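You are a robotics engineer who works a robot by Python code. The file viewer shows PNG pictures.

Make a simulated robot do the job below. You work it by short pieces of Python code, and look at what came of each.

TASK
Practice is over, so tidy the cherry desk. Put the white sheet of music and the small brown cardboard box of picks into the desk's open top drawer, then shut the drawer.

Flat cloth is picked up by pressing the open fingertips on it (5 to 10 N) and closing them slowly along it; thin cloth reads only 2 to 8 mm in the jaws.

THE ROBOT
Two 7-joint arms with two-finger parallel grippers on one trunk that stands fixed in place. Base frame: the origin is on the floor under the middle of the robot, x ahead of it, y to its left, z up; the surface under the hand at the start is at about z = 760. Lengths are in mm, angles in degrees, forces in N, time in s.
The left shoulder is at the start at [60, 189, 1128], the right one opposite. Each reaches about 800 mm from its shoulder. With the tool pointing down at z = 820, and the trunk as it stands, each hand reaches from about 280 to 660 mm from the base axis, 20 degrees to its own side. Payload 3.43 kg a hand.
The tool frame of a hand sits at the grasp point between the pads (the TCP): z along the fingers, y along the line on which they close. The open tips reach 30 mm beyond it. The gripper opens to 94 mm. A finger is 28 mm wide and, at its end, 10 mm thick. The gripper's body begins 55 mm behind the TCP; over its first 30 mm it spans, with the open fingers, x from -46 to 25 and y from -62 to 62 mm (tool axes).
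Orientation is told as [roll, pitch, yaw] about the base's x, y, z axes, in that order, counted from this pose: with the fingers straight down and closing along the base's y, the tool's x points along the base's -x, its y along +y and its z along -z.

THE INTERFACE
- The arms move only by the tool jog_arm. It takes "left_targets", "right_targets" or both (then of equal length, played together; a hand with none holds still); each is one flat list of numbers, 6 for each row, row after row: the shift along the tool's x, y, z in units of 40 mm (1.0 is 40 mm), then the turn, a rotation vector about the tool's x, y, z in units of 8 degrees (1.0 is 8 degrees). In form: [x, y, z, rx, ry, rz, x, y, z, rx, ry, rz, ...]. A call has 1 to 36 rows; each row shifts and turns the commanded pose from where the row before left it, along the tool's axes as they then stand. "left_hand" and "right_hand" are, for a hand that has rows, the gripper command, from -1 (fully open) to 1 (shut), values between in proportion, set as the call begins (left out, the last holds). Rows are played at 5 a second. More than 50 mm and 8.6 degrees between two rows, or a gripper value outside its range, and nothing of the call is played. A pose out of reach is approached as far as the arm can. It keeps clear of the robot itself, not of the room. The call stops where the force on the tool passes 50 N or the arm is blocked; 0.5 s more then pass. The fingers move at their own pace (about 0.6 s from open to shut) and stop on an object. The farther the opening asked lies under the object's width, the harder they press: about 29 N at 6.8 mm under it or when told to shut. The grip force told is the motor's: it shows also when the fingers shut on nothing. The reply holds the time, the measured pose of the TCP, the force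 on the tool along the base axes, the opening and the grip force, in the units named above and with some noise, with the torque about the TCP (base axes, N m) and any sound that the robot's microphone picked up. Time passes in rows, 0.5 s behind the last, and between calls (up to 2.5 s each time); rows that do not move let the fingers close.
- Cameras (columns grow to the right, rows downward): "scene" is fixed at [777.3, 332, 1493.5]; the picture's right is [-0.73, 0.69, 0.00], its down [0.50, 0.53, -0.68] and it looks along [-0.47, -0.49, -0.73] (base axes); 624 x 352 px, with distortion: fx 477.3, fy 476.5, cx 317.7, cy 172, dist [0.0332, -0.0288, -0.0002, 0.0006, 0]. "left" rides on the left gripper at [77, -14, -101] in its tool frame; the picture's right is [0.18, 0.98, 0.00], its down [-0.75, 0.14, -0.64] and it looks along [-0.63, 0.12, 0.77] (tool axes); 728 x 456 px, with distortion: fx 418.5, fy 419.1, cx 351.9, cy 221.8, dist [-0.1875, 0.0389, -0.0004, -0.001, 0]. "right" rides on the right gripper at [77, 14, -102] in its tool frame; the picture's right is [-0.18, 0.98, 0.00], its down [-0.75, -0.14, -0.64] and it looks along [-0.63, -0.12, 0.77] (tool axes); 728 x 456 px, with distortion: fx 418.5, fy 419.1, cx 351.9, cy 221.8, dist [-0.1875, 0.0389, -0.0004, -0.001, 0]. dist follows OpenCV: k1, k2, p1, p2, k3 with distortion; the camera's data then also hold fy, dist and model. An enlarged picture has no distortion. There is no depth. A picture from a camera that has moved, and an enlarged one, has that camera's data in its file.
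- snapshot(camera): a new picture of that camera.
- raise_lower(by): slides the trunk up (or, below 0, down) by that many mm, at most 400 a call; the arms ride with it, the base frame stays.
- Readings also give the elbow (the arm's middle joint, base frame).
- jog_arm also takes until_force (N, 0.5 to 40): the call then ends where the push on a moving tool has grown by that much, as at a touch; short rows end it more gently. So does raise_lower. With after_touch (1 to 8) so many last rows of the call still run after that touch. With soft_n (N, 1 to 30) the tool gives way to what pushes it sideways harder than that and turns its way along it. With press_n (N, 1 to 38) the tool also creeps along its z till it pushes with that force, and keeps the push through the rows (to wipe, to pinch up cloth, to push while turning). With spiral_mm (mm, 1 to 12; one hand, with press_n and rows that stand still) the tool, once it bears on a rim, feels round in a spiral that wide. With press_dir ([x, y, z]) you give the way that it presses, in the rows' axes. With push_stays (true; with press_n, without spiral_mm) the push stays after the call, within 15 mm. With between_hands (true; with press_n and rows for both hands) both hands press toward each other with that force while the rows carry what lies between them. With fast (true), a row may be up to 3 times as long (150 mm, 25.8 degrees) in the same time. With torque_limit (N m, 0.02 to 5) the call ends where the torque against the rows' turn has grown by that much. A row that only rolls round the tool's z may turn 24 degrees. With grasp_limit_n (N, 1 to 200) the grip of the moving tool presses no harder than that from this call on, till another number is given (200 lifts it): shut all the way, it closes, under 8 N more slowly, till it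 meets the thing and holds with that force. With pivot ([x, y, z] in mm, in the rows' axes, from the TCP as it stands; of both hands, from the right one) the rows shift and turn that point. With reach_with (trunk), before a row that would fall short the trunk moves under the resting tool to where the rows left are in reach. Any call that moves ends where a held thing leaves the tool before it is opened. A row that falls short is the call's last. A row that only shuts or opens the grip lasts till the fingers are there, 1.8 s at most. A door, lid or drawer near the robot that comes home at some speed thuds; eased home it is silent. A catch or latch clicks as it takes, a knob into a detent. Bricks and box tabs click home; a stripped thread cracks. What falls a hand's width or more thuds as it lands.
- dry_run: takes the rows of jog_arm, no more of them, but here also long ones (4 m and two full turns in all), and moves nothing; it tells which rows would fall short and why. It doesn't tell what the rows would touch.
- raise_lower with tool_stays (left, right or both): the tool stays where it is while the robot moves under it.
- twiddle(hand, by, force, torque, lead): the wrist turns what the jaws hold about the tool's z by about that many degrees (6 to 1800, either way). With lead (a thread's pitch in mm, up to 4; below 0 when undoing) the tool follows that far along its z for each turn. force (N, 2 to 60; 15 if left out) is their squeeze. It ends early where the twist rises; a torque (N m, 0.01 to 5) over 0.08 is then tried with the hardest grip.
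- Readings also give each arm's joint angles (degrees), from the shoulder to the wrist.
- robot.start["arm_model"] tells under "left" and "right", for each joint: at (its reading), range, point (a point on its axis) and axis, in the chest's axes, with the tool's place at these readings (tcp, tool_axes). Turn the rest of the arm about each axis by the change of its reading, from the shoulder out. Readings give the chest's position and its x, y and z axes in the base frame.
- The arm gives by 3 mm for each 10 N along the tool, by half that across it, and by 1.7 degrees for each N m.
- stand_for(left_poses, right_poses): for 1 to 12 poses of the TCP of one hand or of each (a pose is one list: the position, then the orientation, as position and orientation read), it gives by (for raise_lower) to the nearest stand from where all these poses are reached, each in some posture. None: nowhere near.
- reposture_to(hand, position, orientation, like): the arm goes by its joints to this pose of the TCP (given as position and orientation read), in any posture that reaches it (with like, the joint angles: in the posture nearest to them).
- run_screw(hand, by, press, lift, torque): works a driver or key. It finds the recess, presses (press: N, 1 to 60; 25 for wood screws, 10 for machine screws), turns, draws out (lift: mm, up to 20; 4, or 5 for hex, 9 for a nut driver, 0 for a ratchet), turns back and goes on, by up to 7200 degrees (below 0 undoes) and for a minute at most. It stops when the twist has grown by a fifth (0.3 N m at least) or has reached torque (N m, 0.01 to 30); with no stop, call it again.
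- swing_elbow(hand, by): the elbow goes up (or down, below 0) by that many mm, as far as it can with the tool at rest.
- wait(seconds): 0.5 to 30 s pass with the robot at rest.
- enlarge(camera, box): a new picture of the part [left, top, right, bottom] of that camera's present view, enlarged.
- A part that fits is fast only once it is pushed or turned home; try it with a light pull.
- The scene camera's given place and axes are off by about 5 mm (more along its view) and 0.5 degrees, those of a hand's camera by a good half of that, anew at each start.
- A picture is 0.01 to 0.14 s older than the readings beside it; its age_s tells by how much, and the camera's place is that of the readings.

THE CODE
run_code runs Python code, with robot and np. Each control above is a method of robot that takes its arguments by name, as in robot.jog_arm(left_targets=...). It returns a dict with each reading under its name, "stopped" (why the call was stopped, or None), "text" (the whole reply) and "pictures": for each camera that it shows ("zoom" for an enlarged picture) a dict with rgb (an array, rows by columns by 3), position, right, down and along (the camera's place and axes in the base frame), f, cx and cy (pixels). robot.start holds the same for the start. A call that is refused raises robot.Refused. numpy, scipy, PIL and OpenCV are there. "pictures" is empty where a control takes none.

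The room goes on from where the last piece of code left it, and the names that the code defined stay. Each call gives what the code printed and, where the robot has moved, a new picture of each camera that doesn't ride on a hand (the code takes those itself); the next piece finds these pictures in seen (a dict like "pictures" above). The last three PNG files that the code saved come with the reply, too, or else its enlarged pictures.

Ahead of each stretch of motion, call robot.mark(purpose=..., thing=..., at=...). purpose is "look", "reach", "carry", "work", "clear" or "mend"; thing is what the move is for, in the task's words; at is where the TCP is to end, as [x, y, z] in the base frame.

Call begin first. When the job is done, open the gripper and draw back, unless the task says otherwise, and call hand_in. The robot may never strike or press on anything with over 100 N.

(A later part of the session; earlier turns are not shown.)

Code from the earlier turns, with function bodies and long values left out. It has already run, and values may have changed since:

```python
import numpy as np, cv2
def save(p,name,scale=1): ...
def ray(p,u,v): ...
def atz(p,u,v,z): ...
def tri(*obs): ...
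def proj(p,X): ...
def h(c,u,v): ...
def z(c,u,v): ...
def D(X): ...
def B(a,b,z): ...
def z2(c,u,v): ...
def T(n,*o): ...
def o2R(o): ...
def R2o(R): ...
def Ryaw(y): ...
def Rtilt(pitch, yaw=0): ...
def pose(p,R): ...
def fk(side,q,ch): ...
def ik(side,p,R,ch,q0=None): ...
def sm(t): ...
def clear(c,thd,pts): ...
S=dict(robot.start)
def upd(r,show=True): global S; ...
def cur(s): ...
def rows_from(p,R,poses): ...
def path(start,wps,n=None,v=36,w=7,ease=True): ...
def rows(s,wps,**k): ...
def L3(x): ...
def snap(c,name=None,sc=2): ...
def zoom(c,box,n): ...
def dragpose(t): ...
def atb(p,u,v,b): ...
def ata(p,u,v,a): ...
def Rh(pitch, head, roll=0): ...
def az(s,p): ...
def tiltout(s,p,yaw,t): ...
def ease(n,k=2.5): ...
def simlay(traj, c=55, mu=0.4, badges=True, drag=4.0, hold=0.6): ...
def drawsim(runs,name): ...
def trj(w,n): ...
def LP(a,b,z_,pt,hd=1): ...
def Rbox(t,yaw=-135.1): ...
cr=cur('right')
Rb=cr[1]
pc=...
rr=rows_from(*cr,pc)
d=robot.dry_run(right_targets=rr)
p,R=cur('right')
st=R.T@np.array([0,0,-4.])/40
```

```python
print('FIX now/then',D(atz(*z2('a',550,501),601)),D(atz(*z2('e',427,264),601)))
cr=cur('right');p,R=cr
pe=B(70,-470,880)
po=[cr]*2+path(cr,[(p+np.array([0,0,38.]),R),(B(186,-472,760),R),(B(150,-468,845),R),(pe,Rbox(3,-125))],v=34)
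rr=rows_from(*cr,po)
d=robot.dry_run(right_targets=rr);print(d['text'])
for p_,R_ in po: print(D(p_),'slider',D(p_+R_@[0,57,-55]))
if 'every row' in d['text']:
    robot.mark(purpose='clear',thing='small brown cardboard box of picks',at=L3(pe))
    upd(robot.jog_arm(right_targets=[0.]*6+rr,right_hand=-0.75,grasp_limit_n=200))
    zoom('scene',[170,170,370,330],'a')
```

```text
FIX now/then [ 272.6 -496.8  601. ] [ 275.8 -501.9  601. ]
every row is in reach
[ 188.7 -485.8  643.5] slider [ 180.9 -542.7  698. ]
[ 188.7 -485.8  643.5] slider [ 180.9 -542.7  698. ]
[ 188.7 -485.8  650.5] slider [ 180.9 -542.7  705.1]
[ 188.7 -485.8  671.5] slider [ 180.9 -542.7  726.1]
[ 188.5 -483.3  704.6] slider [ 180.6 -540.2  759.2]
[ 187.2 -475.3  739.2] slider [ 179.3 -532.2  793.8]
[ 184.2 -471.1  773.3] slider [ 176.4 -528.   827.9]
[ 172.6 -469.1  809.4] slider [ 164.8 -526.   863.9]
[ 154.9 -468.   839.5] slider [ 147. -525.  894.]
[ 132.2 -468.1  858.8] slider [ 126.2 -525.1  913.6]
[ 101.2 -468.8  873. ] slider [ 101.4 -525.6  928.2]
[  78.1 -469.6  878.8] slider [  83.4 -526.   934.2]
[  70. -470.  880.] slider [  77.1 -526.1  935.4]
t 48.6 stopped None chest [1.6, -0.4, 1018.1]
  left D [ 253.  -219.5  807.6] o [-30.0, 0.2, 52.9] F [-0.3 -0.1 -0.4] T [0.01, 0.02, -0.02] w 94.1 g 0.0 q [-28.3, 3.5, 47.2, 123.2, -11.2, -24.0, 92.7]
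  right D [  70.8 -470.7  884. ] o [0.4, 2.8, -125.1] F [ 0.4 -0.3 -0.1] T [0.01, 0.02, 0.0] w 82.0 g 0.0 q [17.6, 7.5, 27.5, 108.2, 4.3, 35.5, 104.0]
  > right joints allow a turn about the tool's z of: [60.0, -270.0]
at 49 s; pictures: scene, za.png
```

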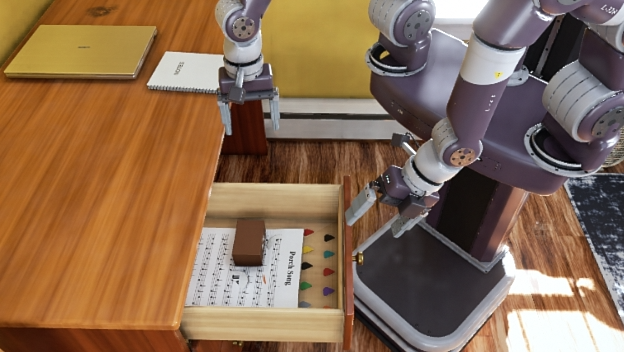

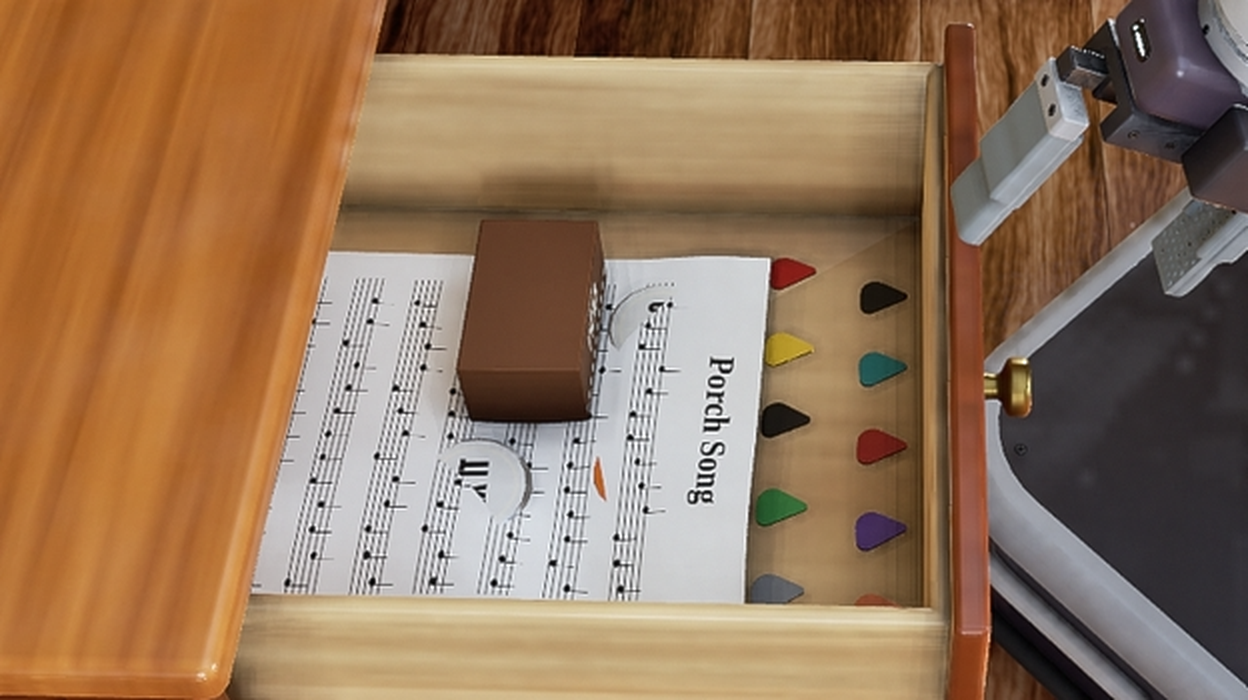

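```python
cl=cur('left');cp=np.array([0,-12,27.])
def KP(a,b,z_,pt,hd):
    R=Rtilt(pt,hd);return (B(a,b,z_)-R@cp,R)
pk=path(cl,[KP(248,-228,735,60,8),KP(245,-225,675,60,8),KP(244,-232,654,60,8)],v=26)
pp=path(pk[-1],[KP(244,-370,654,55,6),KP(244,-512,654,50,5)],v=24)
pf=path(pp[-1],[KP(244,-550,654,50,5)],n=8,ease=False)
print(len(pk),len(pp),robot.dry_run(left_targets=rows_from(*cl,pk+pp+pf))['text'])
q=S['left_joint angles'];ch=np.array(S['chest position'])
for p_,R_ in pk+pp[::3]+pf[-1:]:
    q,e=ik('left',p_,R_,ch,q);pts=fk('left',q,ch)[2]
    print(D(p_),'contact',D(p_+R_@cp),'housing',D(p_+R_@[0,-52,-55]),q.round(),'wrist',pts[5].round())
# where the shut drawers' fronts lie
for zz in [540,560,580]: print('lower front corner',D(atz(*z2('e',165,660),zz)),D(atz(*z2('e',200,668),zz)))
print('from right cam',[D(atz(*z2('r3',*q),578)) for q in [(398,135),(455,45)]])
```

```text
8 13 every row is in reach
[ 252.1 -217.7  802.8] contact [ 255.3 -241.4  785.5] housing [ 254.7 -235.   876.5] [-28.   4.  48. 123. -11. -25.  92.] wrist [251.  86. 980.]
[ 249.4 -212.5  788.4] contact [ 252.7 -236.1  771. ] housing [ 251.9 -229.8  862.1] [-29.   6.  51. 122.  -9. -28.  91.] wrist [245.  88. 966.]
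[ 245.9 -206.2  765.3] contact [ 249.3 -229.8  747.9] housing [ 248.4 -223.5  838.9] [-29.   9.  54. 119.  -7. -33.  89.] wrist [238.  89. 943.]
[ 243.9 -203.4  740.3] contact [ 247.2 -227.   722.9] housing [ 246.3 -220.7  813.9] [-30.  14.  57. 116.  -6. -37.  88.] wrist [235.  90. 918.]
[ 242.6 -201.8  714.6] contact [ 246.  -225.5  697.2] housing [ 245.1 -219.2  788.3] [-30.  19.  60. 111.  -6. -40.  88.] wrist [233.  90. 892.]
[ 241.6 -201.4  690.7] contact [ 244.9 -225.1  673.3] housing [ 244.  -218.8  764.3] [-30.  24.  62. 107.  -5. -43.  88.] wrist [232.  90. 868.]
[ 240.9 -206.1  676.2] contact [ 244.2 -229.8  658.8] housing [ 243.3 -223.5  749.8] [-31.  28.  63. 103.  -5. -43.  88.] wrist [234.  86. 854.]
[ 240.7 -208.3  671.4] contact [ 244. -232.  654.] housing [ 243.1 -225.7  745. ] [-31.  29.  63. 102.  -5. -43.  88.] wrist [236.  84. 849.]
[ 240.7 -213.6  671.3] contact [ 244.  -237.3  654. ] housing [ 243.1 -230.7  745. ] [-31.  29.  62. 102.  -4. -43.  88.] wrist [239.  81. 848.]
[ 241.1 -280.9  670.2] contact [ 244.  -305.4  654. ] housing [ 242.8 -294.9  744.6] [-34.  34.  56.  93.  -4. -36.  90.] wrist [282.  40. 843.]
[ 241.4 -360.1  669. ] contact [ 244.  -385.5  654. ] housing [ 242.5 -370.4  744. ] [-36.  42.  49.  81.  -4. -27.  91.] wrist [333.  -9. 836.]
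[ 241.6 -439.4  667.7] contact [ 244.  -465.4  654. ] housing [ 242.2 -445.9  743.1] [-38.  53.  40.  67.  -5. -19.  93.] wrist [384. -59. 828.]
[ 241.7 -485.6  667. ] contact [ 244. -512.  654.] housing [ 242.1 -490.   742.5] [-38.  61.  33.  58.  -6. -13.  94.] wrist [413. -88. 824.]
[ 241.7 -523.6  667. ] contact [ 244. -550.  654.] housing [ 242.1 -528.   742.5] [-39.  70.  24.  51. -10.  -5.  98.] wrist [ 440. -115.  824.]
lower front corner [ 391.6 -580.3  540. ] [ 393.9 -568.1  540. ]
lower front corner [ 399.8 -574.7  560. ] [ 402.1 -562.7  560. ]
lower front corner [ 408.1 -569.1  580. ] [ 410.3 -557.4  580. ]
from right cam [array([  75.9, -576. ,  578. ]), array([  75.8, -563.1,  578. ])]
at 49 s; pictures: scene
```

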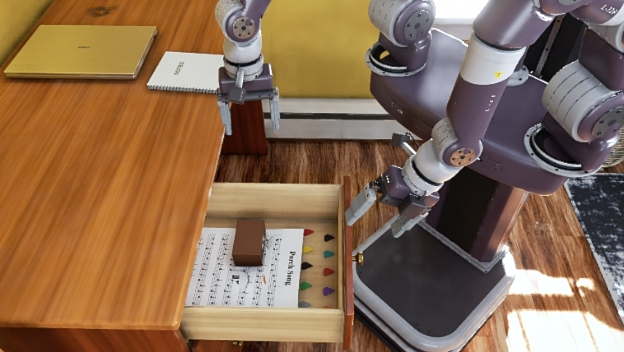

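```python
robot.mark(purpose='reach',thing='top drawer',at=L3(pk[-1][0]))
upd(robot.jog_arm(left_targets=rows_from(*cl,pk),left_hand=0.88))
snap('left');zoom('scene',[310,200,430,300],'a')
```

```text
t 50.7 stopped None chest [1.8, -0.5, 1018.1]
  left D [ 241.6 -207.3  670.6] o [-29.7, 0.2, 52.9] F [-0.6  0.4  0.1] T [0.01, 0.0, -0.01] w 5.4 g 0.0 q [-30.6, 28.5, 62.6, 102.5, -5.0, -43.4, 88.0]
  right D [  71.1 -471.1  883.9] o [0.4, 2.8, -125.1] F [-0.5  0.2 -0.3] T [0.02, 0.02, -0.01] w 82.0 g 0.0 q [17.6, 7.5, 27.5, 108.2, 4.3, 35.6, 104.0]
  > left joints allow a turn about the tool's z of: [260.0, -80.0]
at 51 s; pictures: scene, left.png, za.png
```

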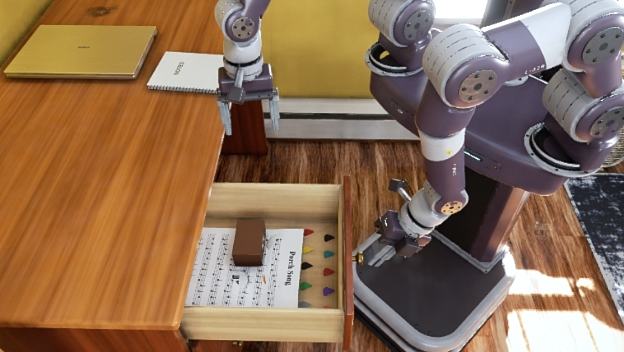

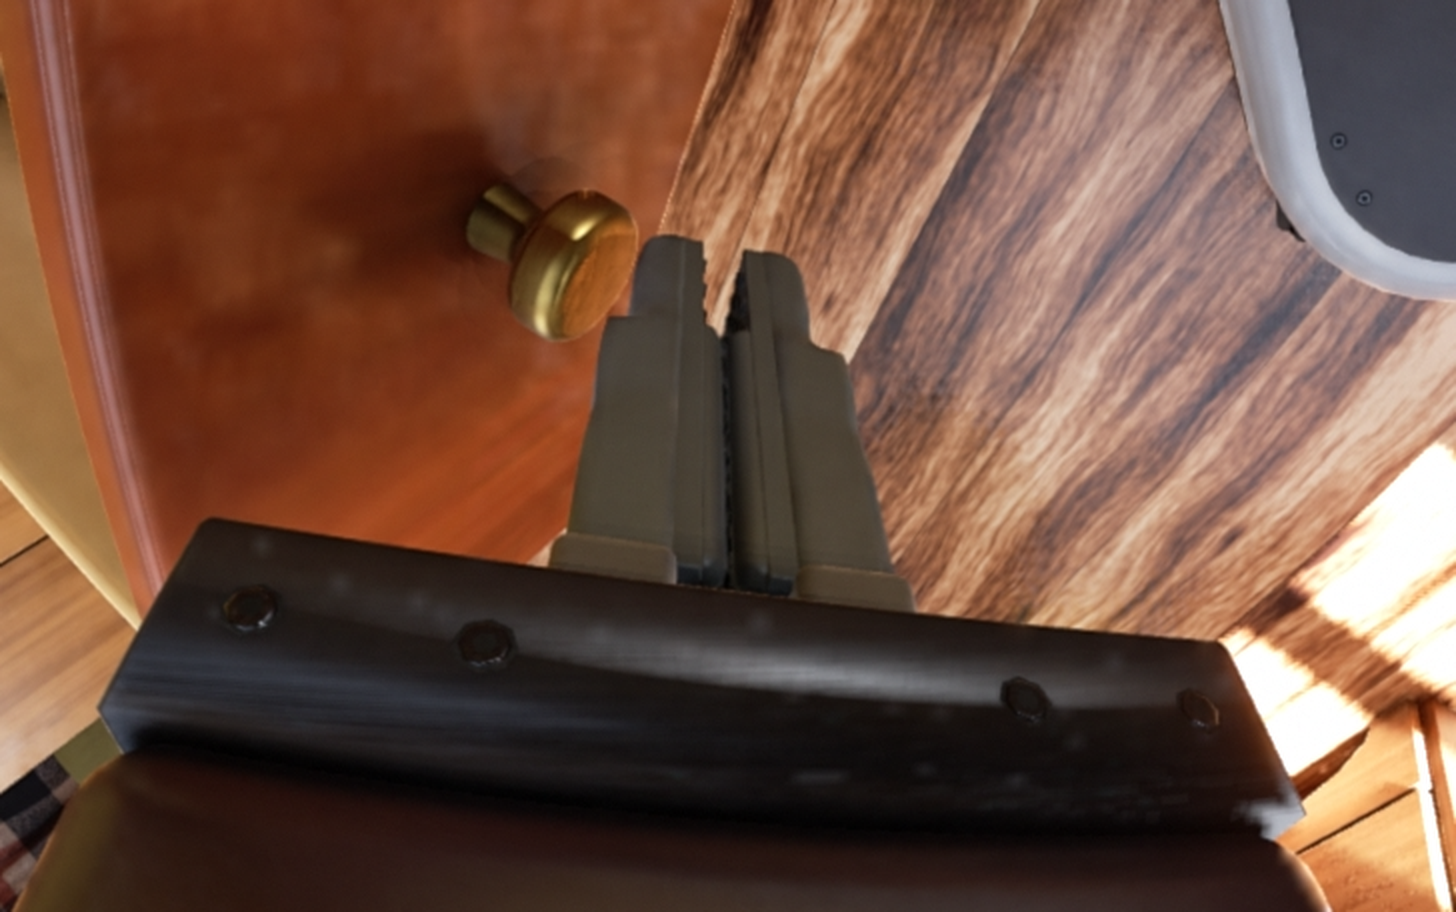

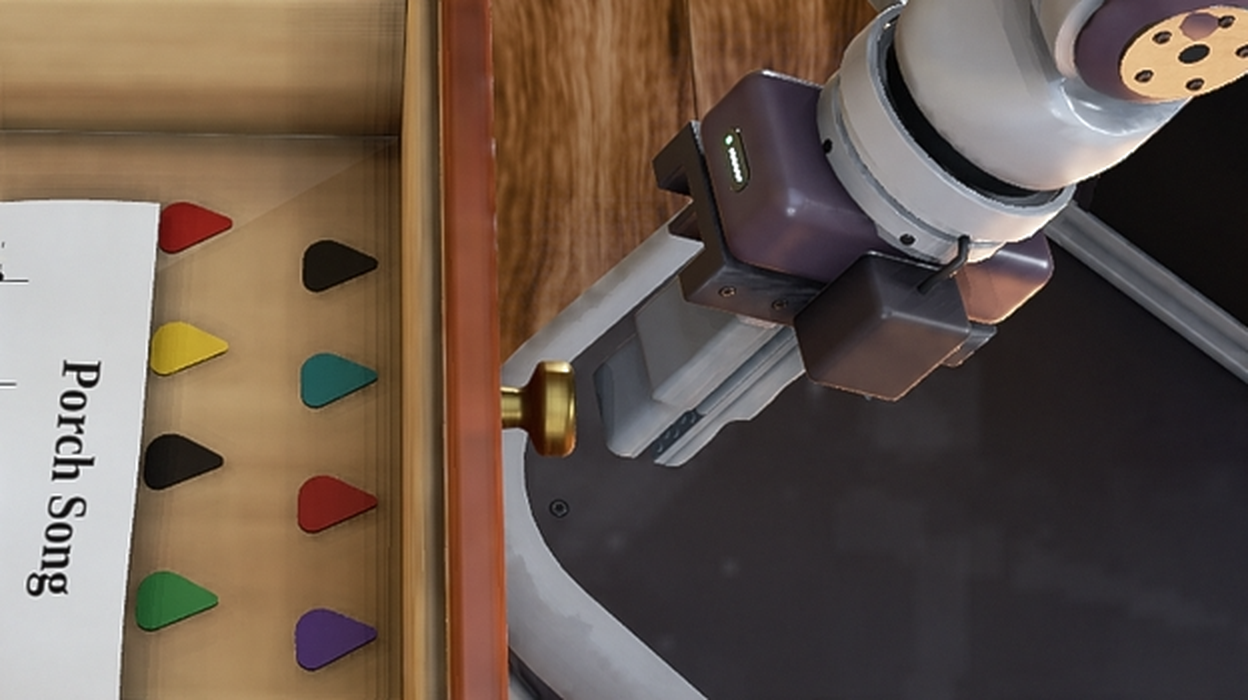

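```python
T('knob face',h('left',598,277),z2('a',576,408))
cl=cur('left');print('contact',D(cl[0]+cl[1]@cp))
print(D(atb(*h('left',598,277),-240)))
```

```text
knob face [340.    2.6 651.5] [ 242.7 -238.2  651.5] [2.0, 2.0]
contact [ 244.9 -230.9  653.1]
[ 241.9 -240.   651.8]
at 51 s; pictures: none, as the robot has not moved
```

```python
pp=[KP(244,-236,652,60,8),KP(243.5,-242,652,60,8)]
pp+=path(pp[-1],[KP(243,-375,652,55,6),KP(243,-513,652,50,5)],n=17)
lr=rows_from(*cl,pp)
d=robot.dry_run(left_targets=lr);print(d['text'])
robot.mark(purpose='work',thing='top drawer',at=L3(KP(243,-539,652,50,5)[0]))
r=upd(robot.jog_arm(left_targets=lr))
snap('left');zoom('scene',[130,170,330,350],'a')
```

```text
every row is in reach
t 54.8 stopped None chest [2.0, -0.8, 1018.0]
  left D [ 240.6 -486.   664.9] o [-39.9, -0.2, 50.0] F [-0.4  3.9 -2.7] T [0.08, 0.1, -0.04] w 4.4 g 0.1 q [-38.5, 60.4, 34.4, 58.0, -3.4, -12.8, 92.0]
  right D [  71.  -471.2  883.8] o [0.4, 2.8, -125.1] F [-0.6 -0.6 -0.6] T [0.04, -0.02, 0.02] w 82.0 g 0.1 q [17.6, 7.5, 27.5, 108.2, 4.3, 35.6, 104.0]
  > left joints allow a turn about the tool's z of: [360.0, -80.0]
at 55 s; pictures: scene, left.png, za.png
```

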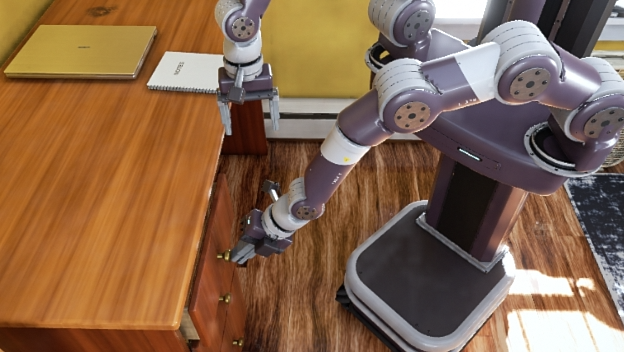

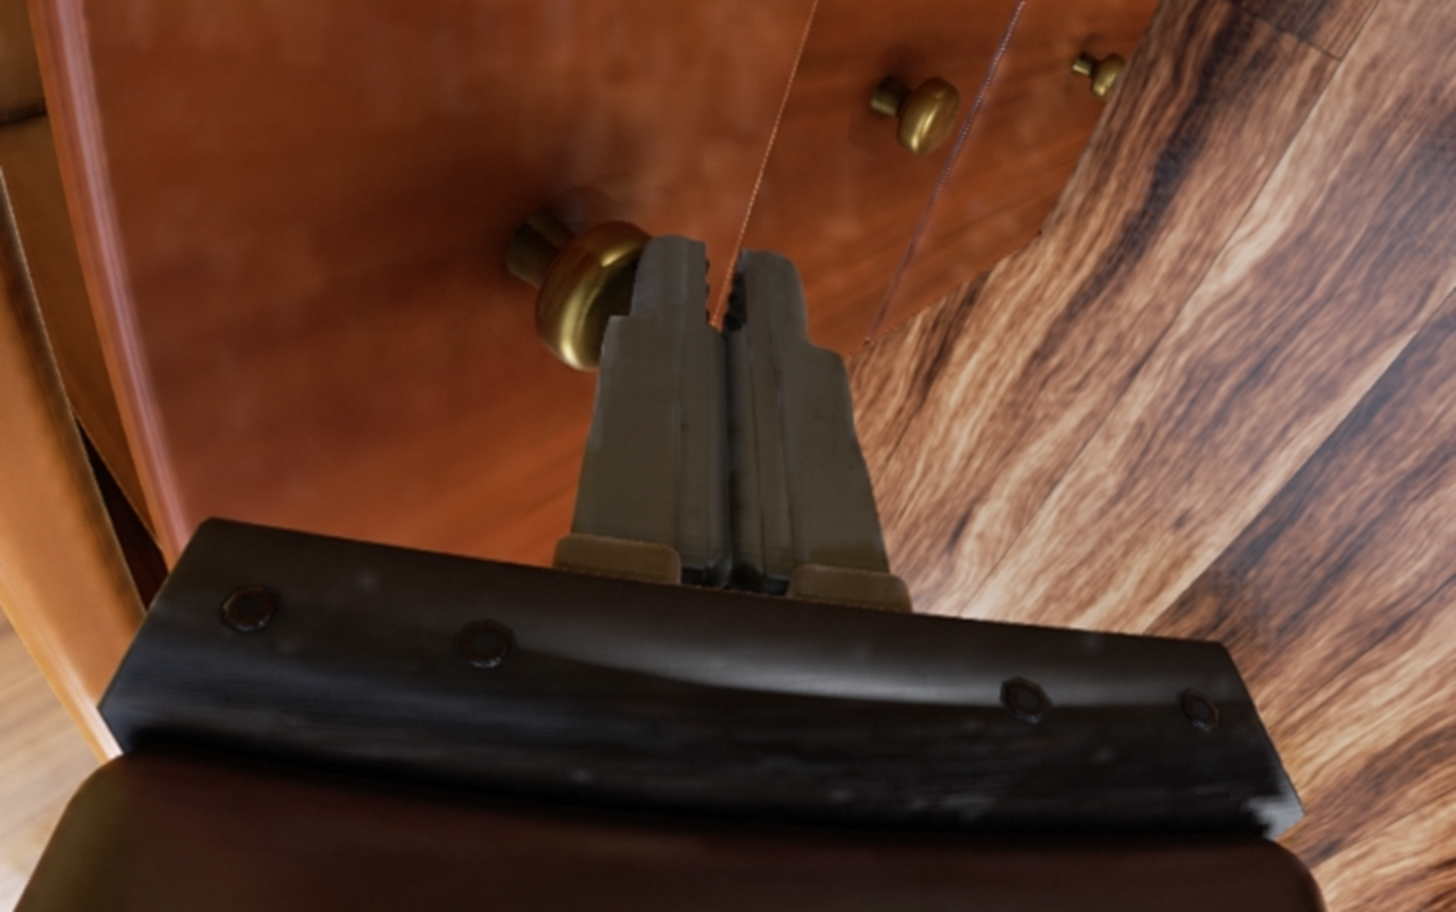

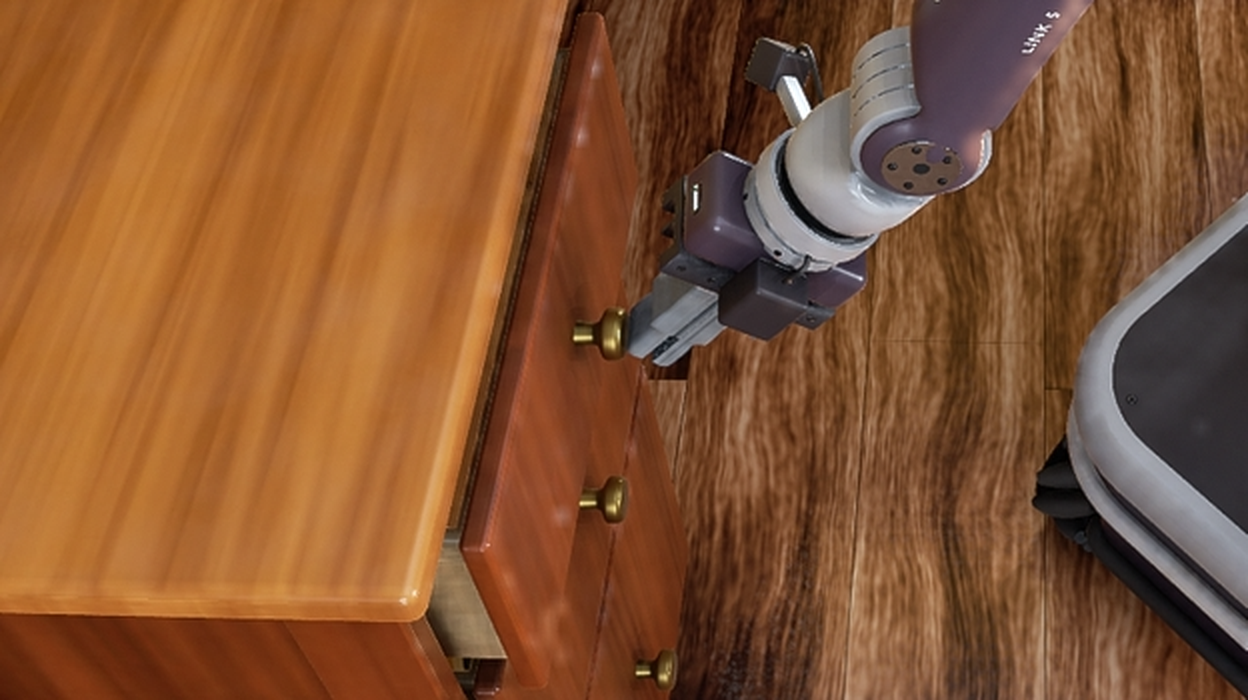

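```python
p,R=cur('left');st=R.T@B(0,-3.6,0.1)/40
r=upd(robot.jog_arm(left_targets=(list(map(float,st))+[0,0,0])*10,until_force=10))
snap('left');zoom('scene',[130,170,330,350],'a')
```

```text
t 57.3 stopped stopped in row 10 (left hand): the force on the tool changed by as much as was asked; the commanded pose now lies on the row's line, as far along as the tool got chest [1.6, -0.4, 1018.1]
  left D [ 240.2 -511.8  666.9] o [-39.7, -0.2, 49.9] F [0.7 6.2 0.5] T [0.07, 0.05, -0.01] w 4.3 g 0.0 q [-38.9, 65.8, 29.4, 52.1, -3.8, -7.1, 92.8]
  right D [  70.5 -471.   884.2] o [0.4, 2.8, -125.1] F [-0.6 -0.3 -0.5] T [0.02, -0.02, -0.03] w 82.0 g 0.0 q [17.7, 7.5, 27.5, 108.2, 4.4, 35.6, 103.9]
  > left joints allow a turn about the tool's z of: [360.0, -80.0]
  > heard: thud
  > stopped in row 10 (left hand): the force on the tool changed by as much as was asked; the commanded pose now lies on the row's line, as far along as the tool got
at 57 s; pictures: scene, left.png, za.png
```

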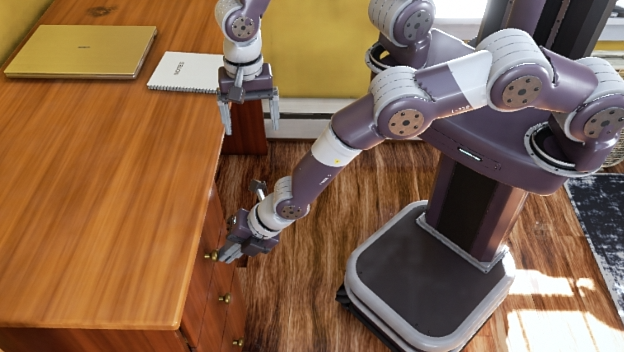

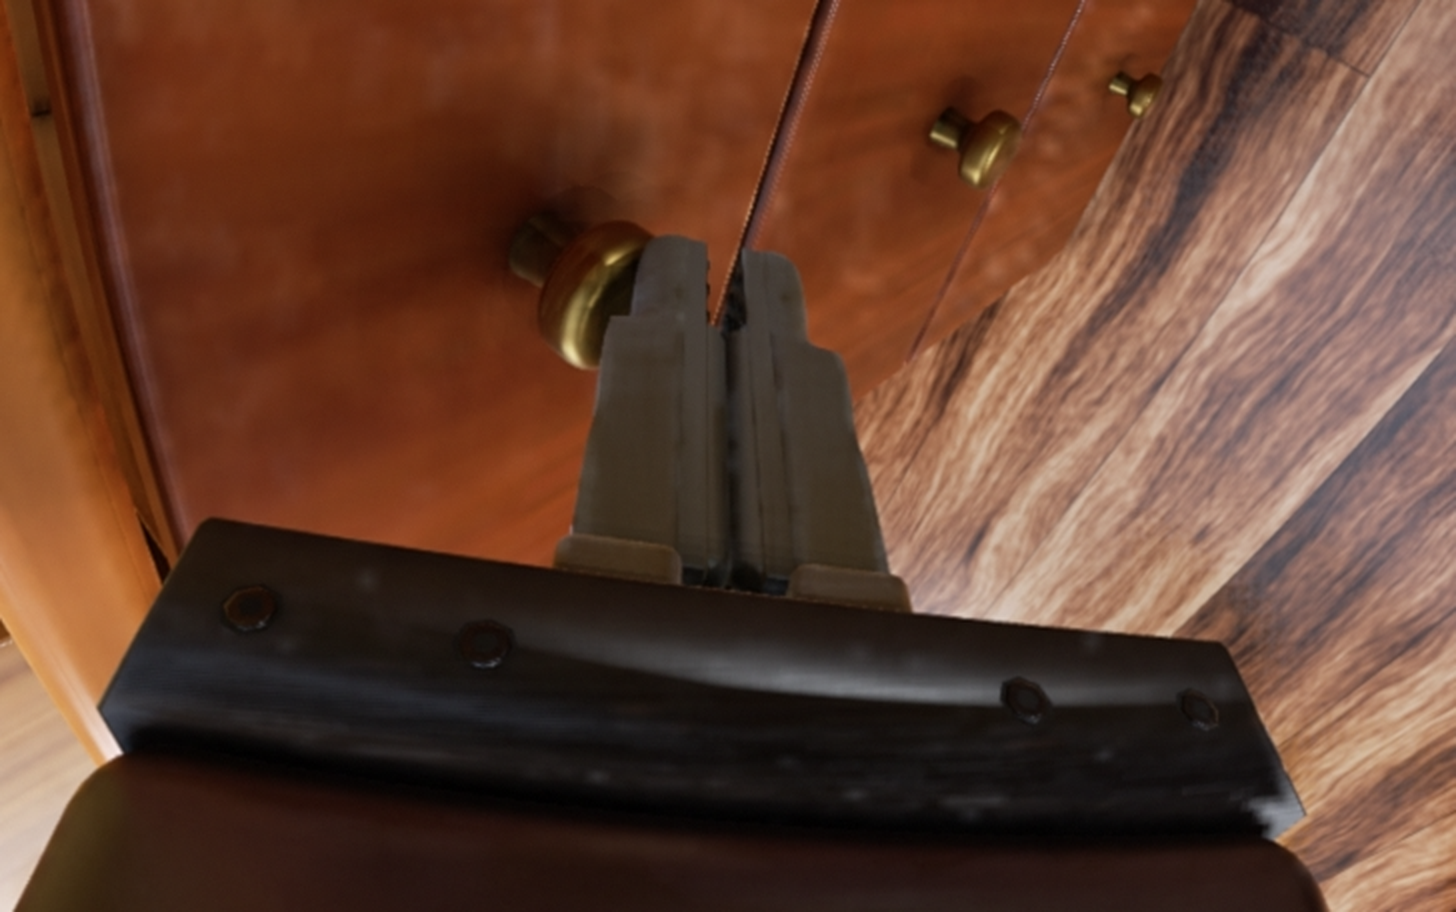

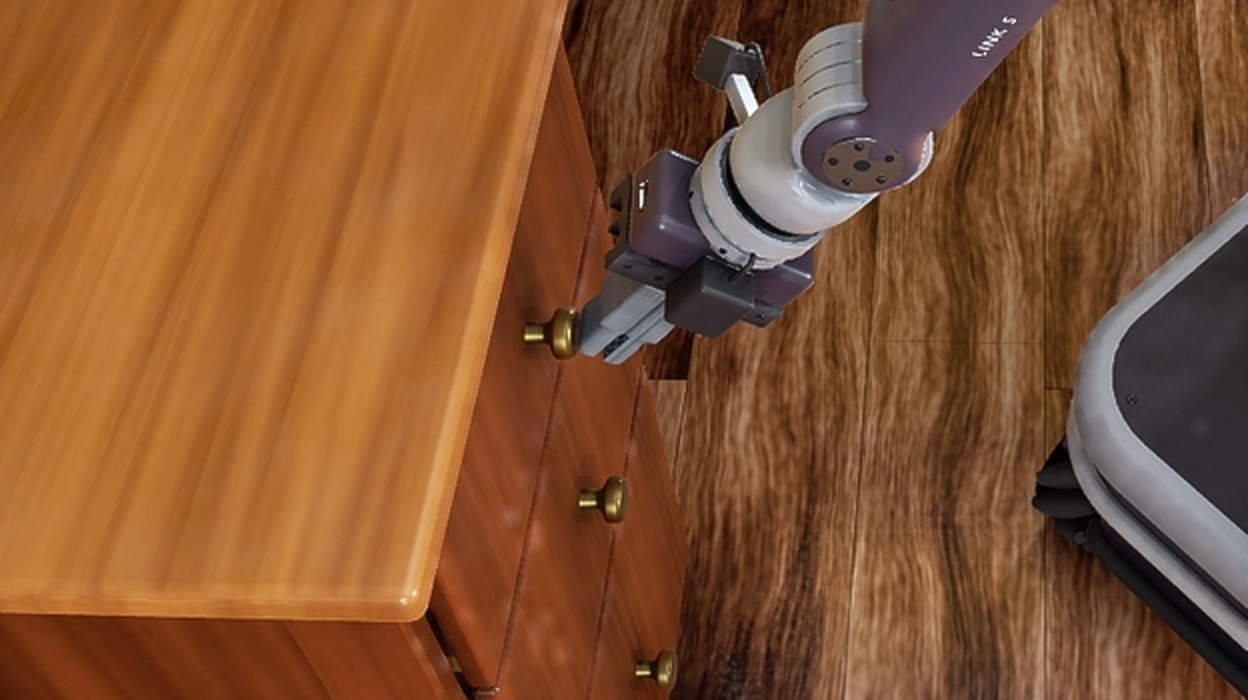

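```python
print([D(ata(*z2('a',*q),246)) for q in [(578,333),(628,499),(678,669)]])
print([D(ata(*z2('a',*q),246)) for q in [(524,332),(579,498),(634,668)]])
cl=cur('left');p,R=cl
pe=B(245,-370,770)
po=path(cl,[(p+B(0,45,12),R),(pe,Rtilt(54,6))],v=36)
lr=rows_from(*cl,po)
d=robot.dry_run(left_targets=lr);print(len(po),d['text'])
for p_,R_ in po: print(D(p_),'open upper tip',D(p_+R_@[0,-57,30]))
```

```text
[array([ 246. , -535. ,  651.8]), array([ 246. , -532.4,  470.9]), array([ 246. , -529.9,  227.2])]
[array([ 246. , -563.9,  651.5]), array([ 246. , -562.1,  470.5]), array([ 246. , -560.8,  226.7])]
7 every row is in reach
[ 240.2 -503.6  668.2] open upper tip [ 245.6 -566.4  681.6]
[ 240.2 -480.   674.1] open upper tip [ 245.6 -542.7  687.5]
[ 240.4 -447.4  688.5] open upper tip [ 245.8 -510.2  701.6]
[ 241.4 -415.9  711.3] open upper tip [ 247.2 -478.9  723.6]
[ 243.1 -389.3  740.3] open upper tip [ 249.3 -452.5  751.2]
[ 244.5 -374.5  762.2] open upper tip [ 251.  -437.9  771.8]
[ 245. -370.  770.] open upper tip [ 251.7 -433.4  779.2]
at 57 s; pictures: scene
```

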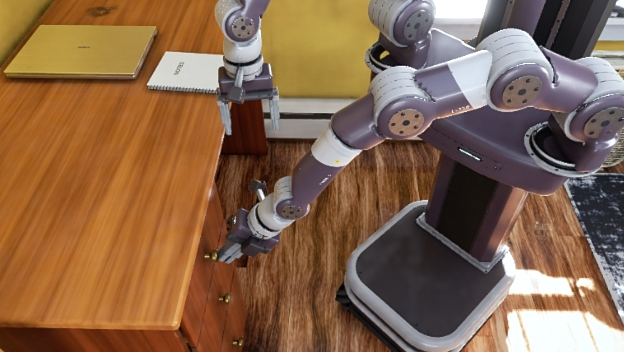

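```python
robot.mark(purpose='clear',thing='top drawer',at=L3(pe))
upd(robot.jog_arm(left_targets=lr[:18]),False)
upd(robot.jog_arm(left_targets=lr[18:],right_targets=[0.]*len(lr[18:]),left_hand=-1,right_hand=-1))
snap('left');snap('scene');zoom('scene',[150,210,290,352],'a')
```

```text
t 59.5 stopped None chest [2.0, -0.8, 1018.1]
  left D [ 244.8 -371.   766.7] o [-36.8, -0.1, 50.7] F [0.1 0.3 0.2] T [0.0, 0.01, 0.03] w 93.8 g 0.1 q [-35.7, 25.2, 46.2, 91.2, -6.5, -19.3, 93.2]
  right D [  71.5 -471.2  883.4] o [0.3, 2.7, -125.0] F [-0.8  0.3 -0.5] T [-0.01, -0.01, 0.02] w 93.7 g 0.0 q [17.6, 7.6, 27.5, 108.1, 4.4, 35.7, 103.9]
  > left joints allow a turn about the tool's z of: [360.0, -80.0]
  > right joints allow a turn about the tool's z of: [60.0, -270.0]
at 60 s; pictures: scene, left.png, scene.png, za.png
```

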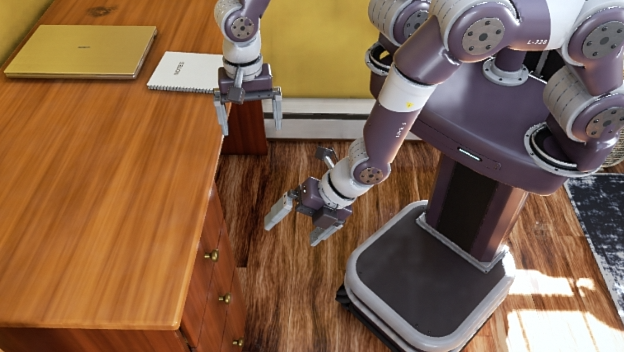

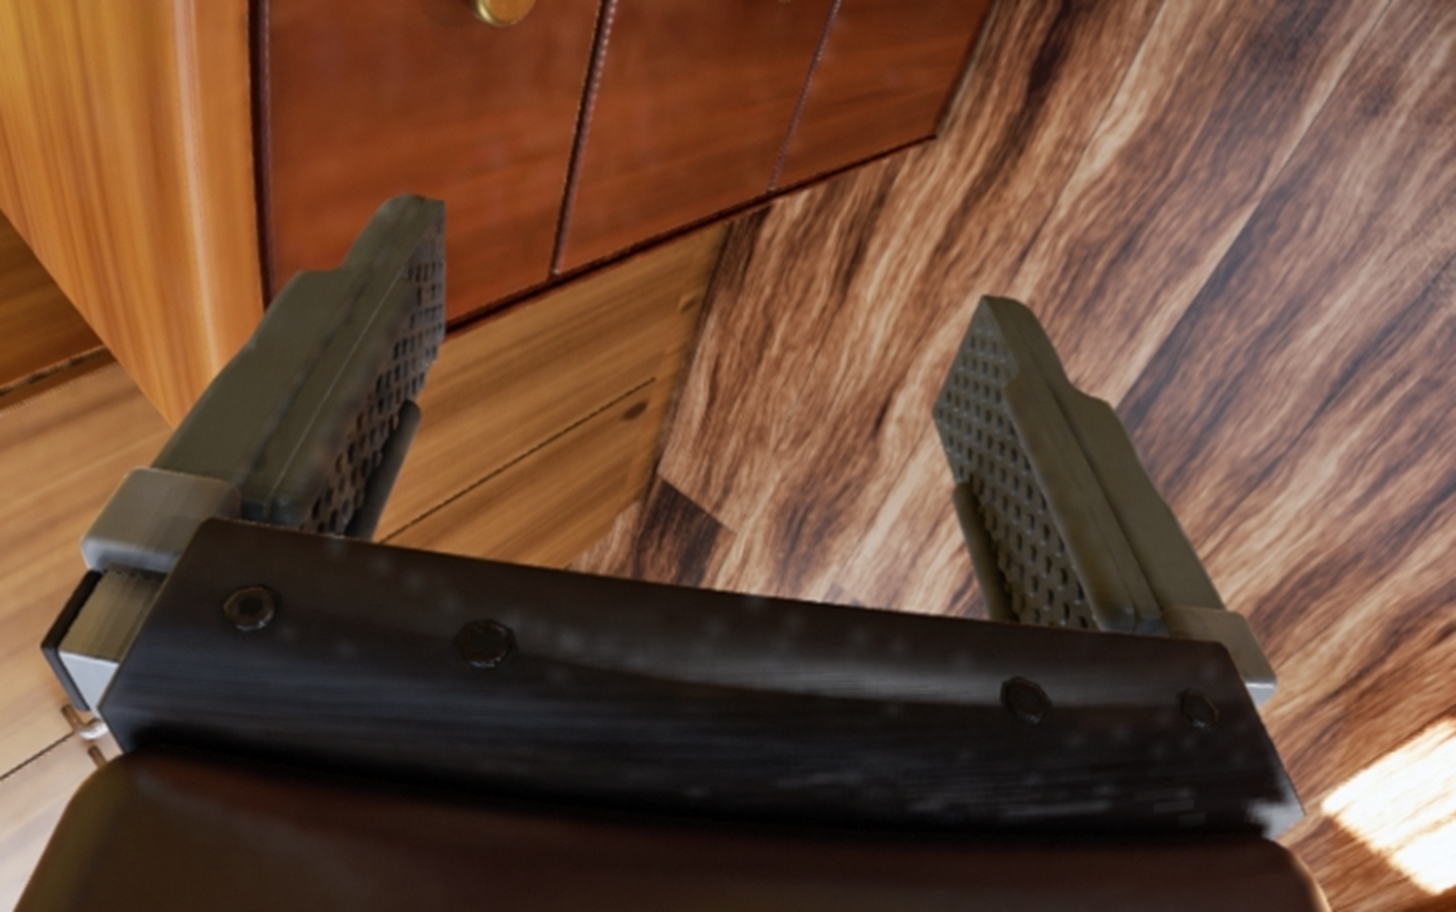

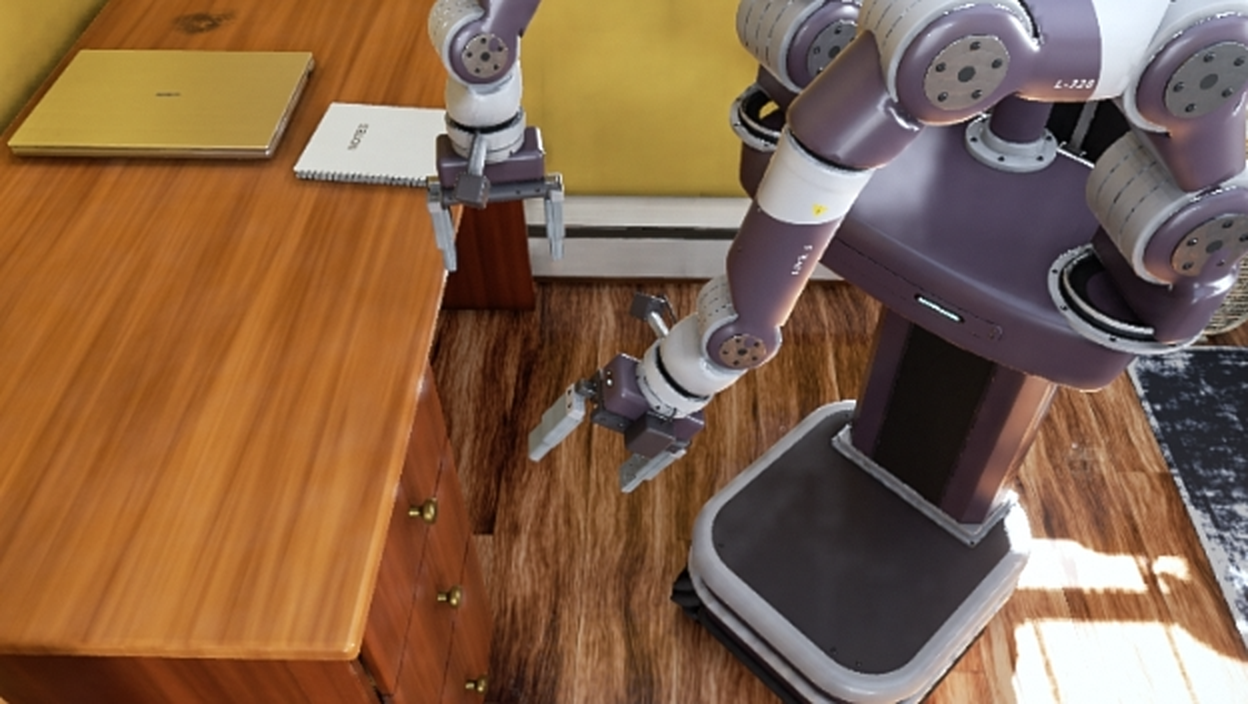

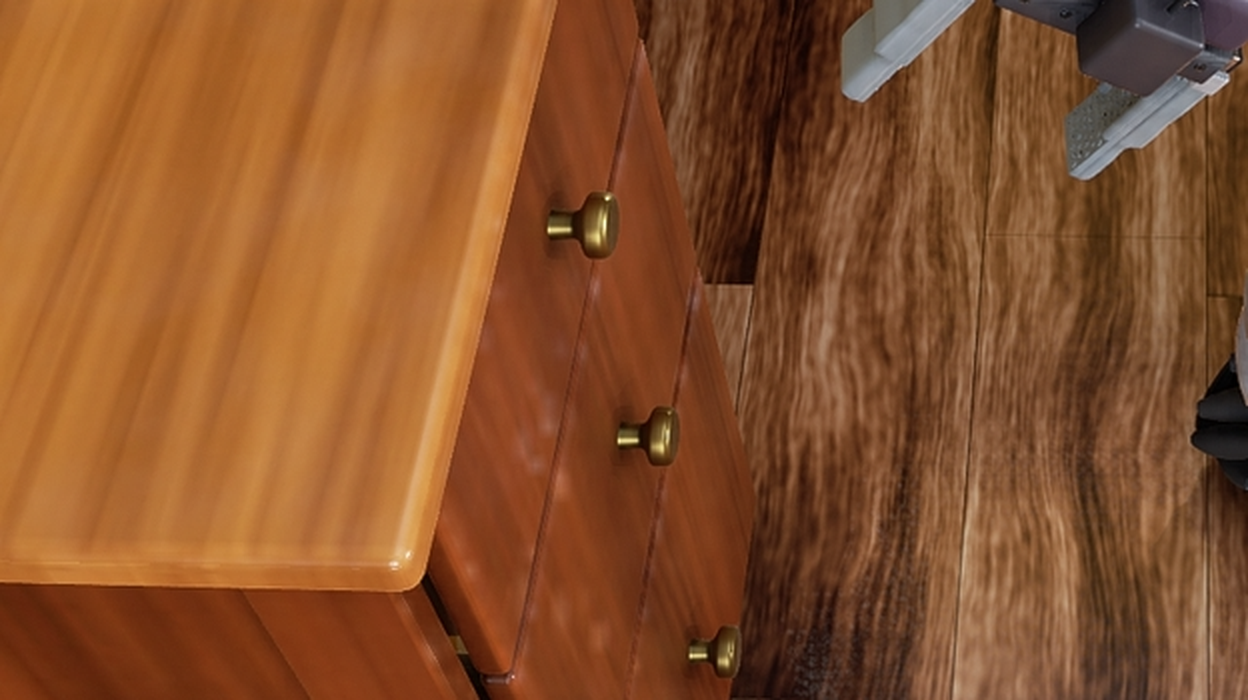

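Request:
hand_in()

```text
Handed in.
```

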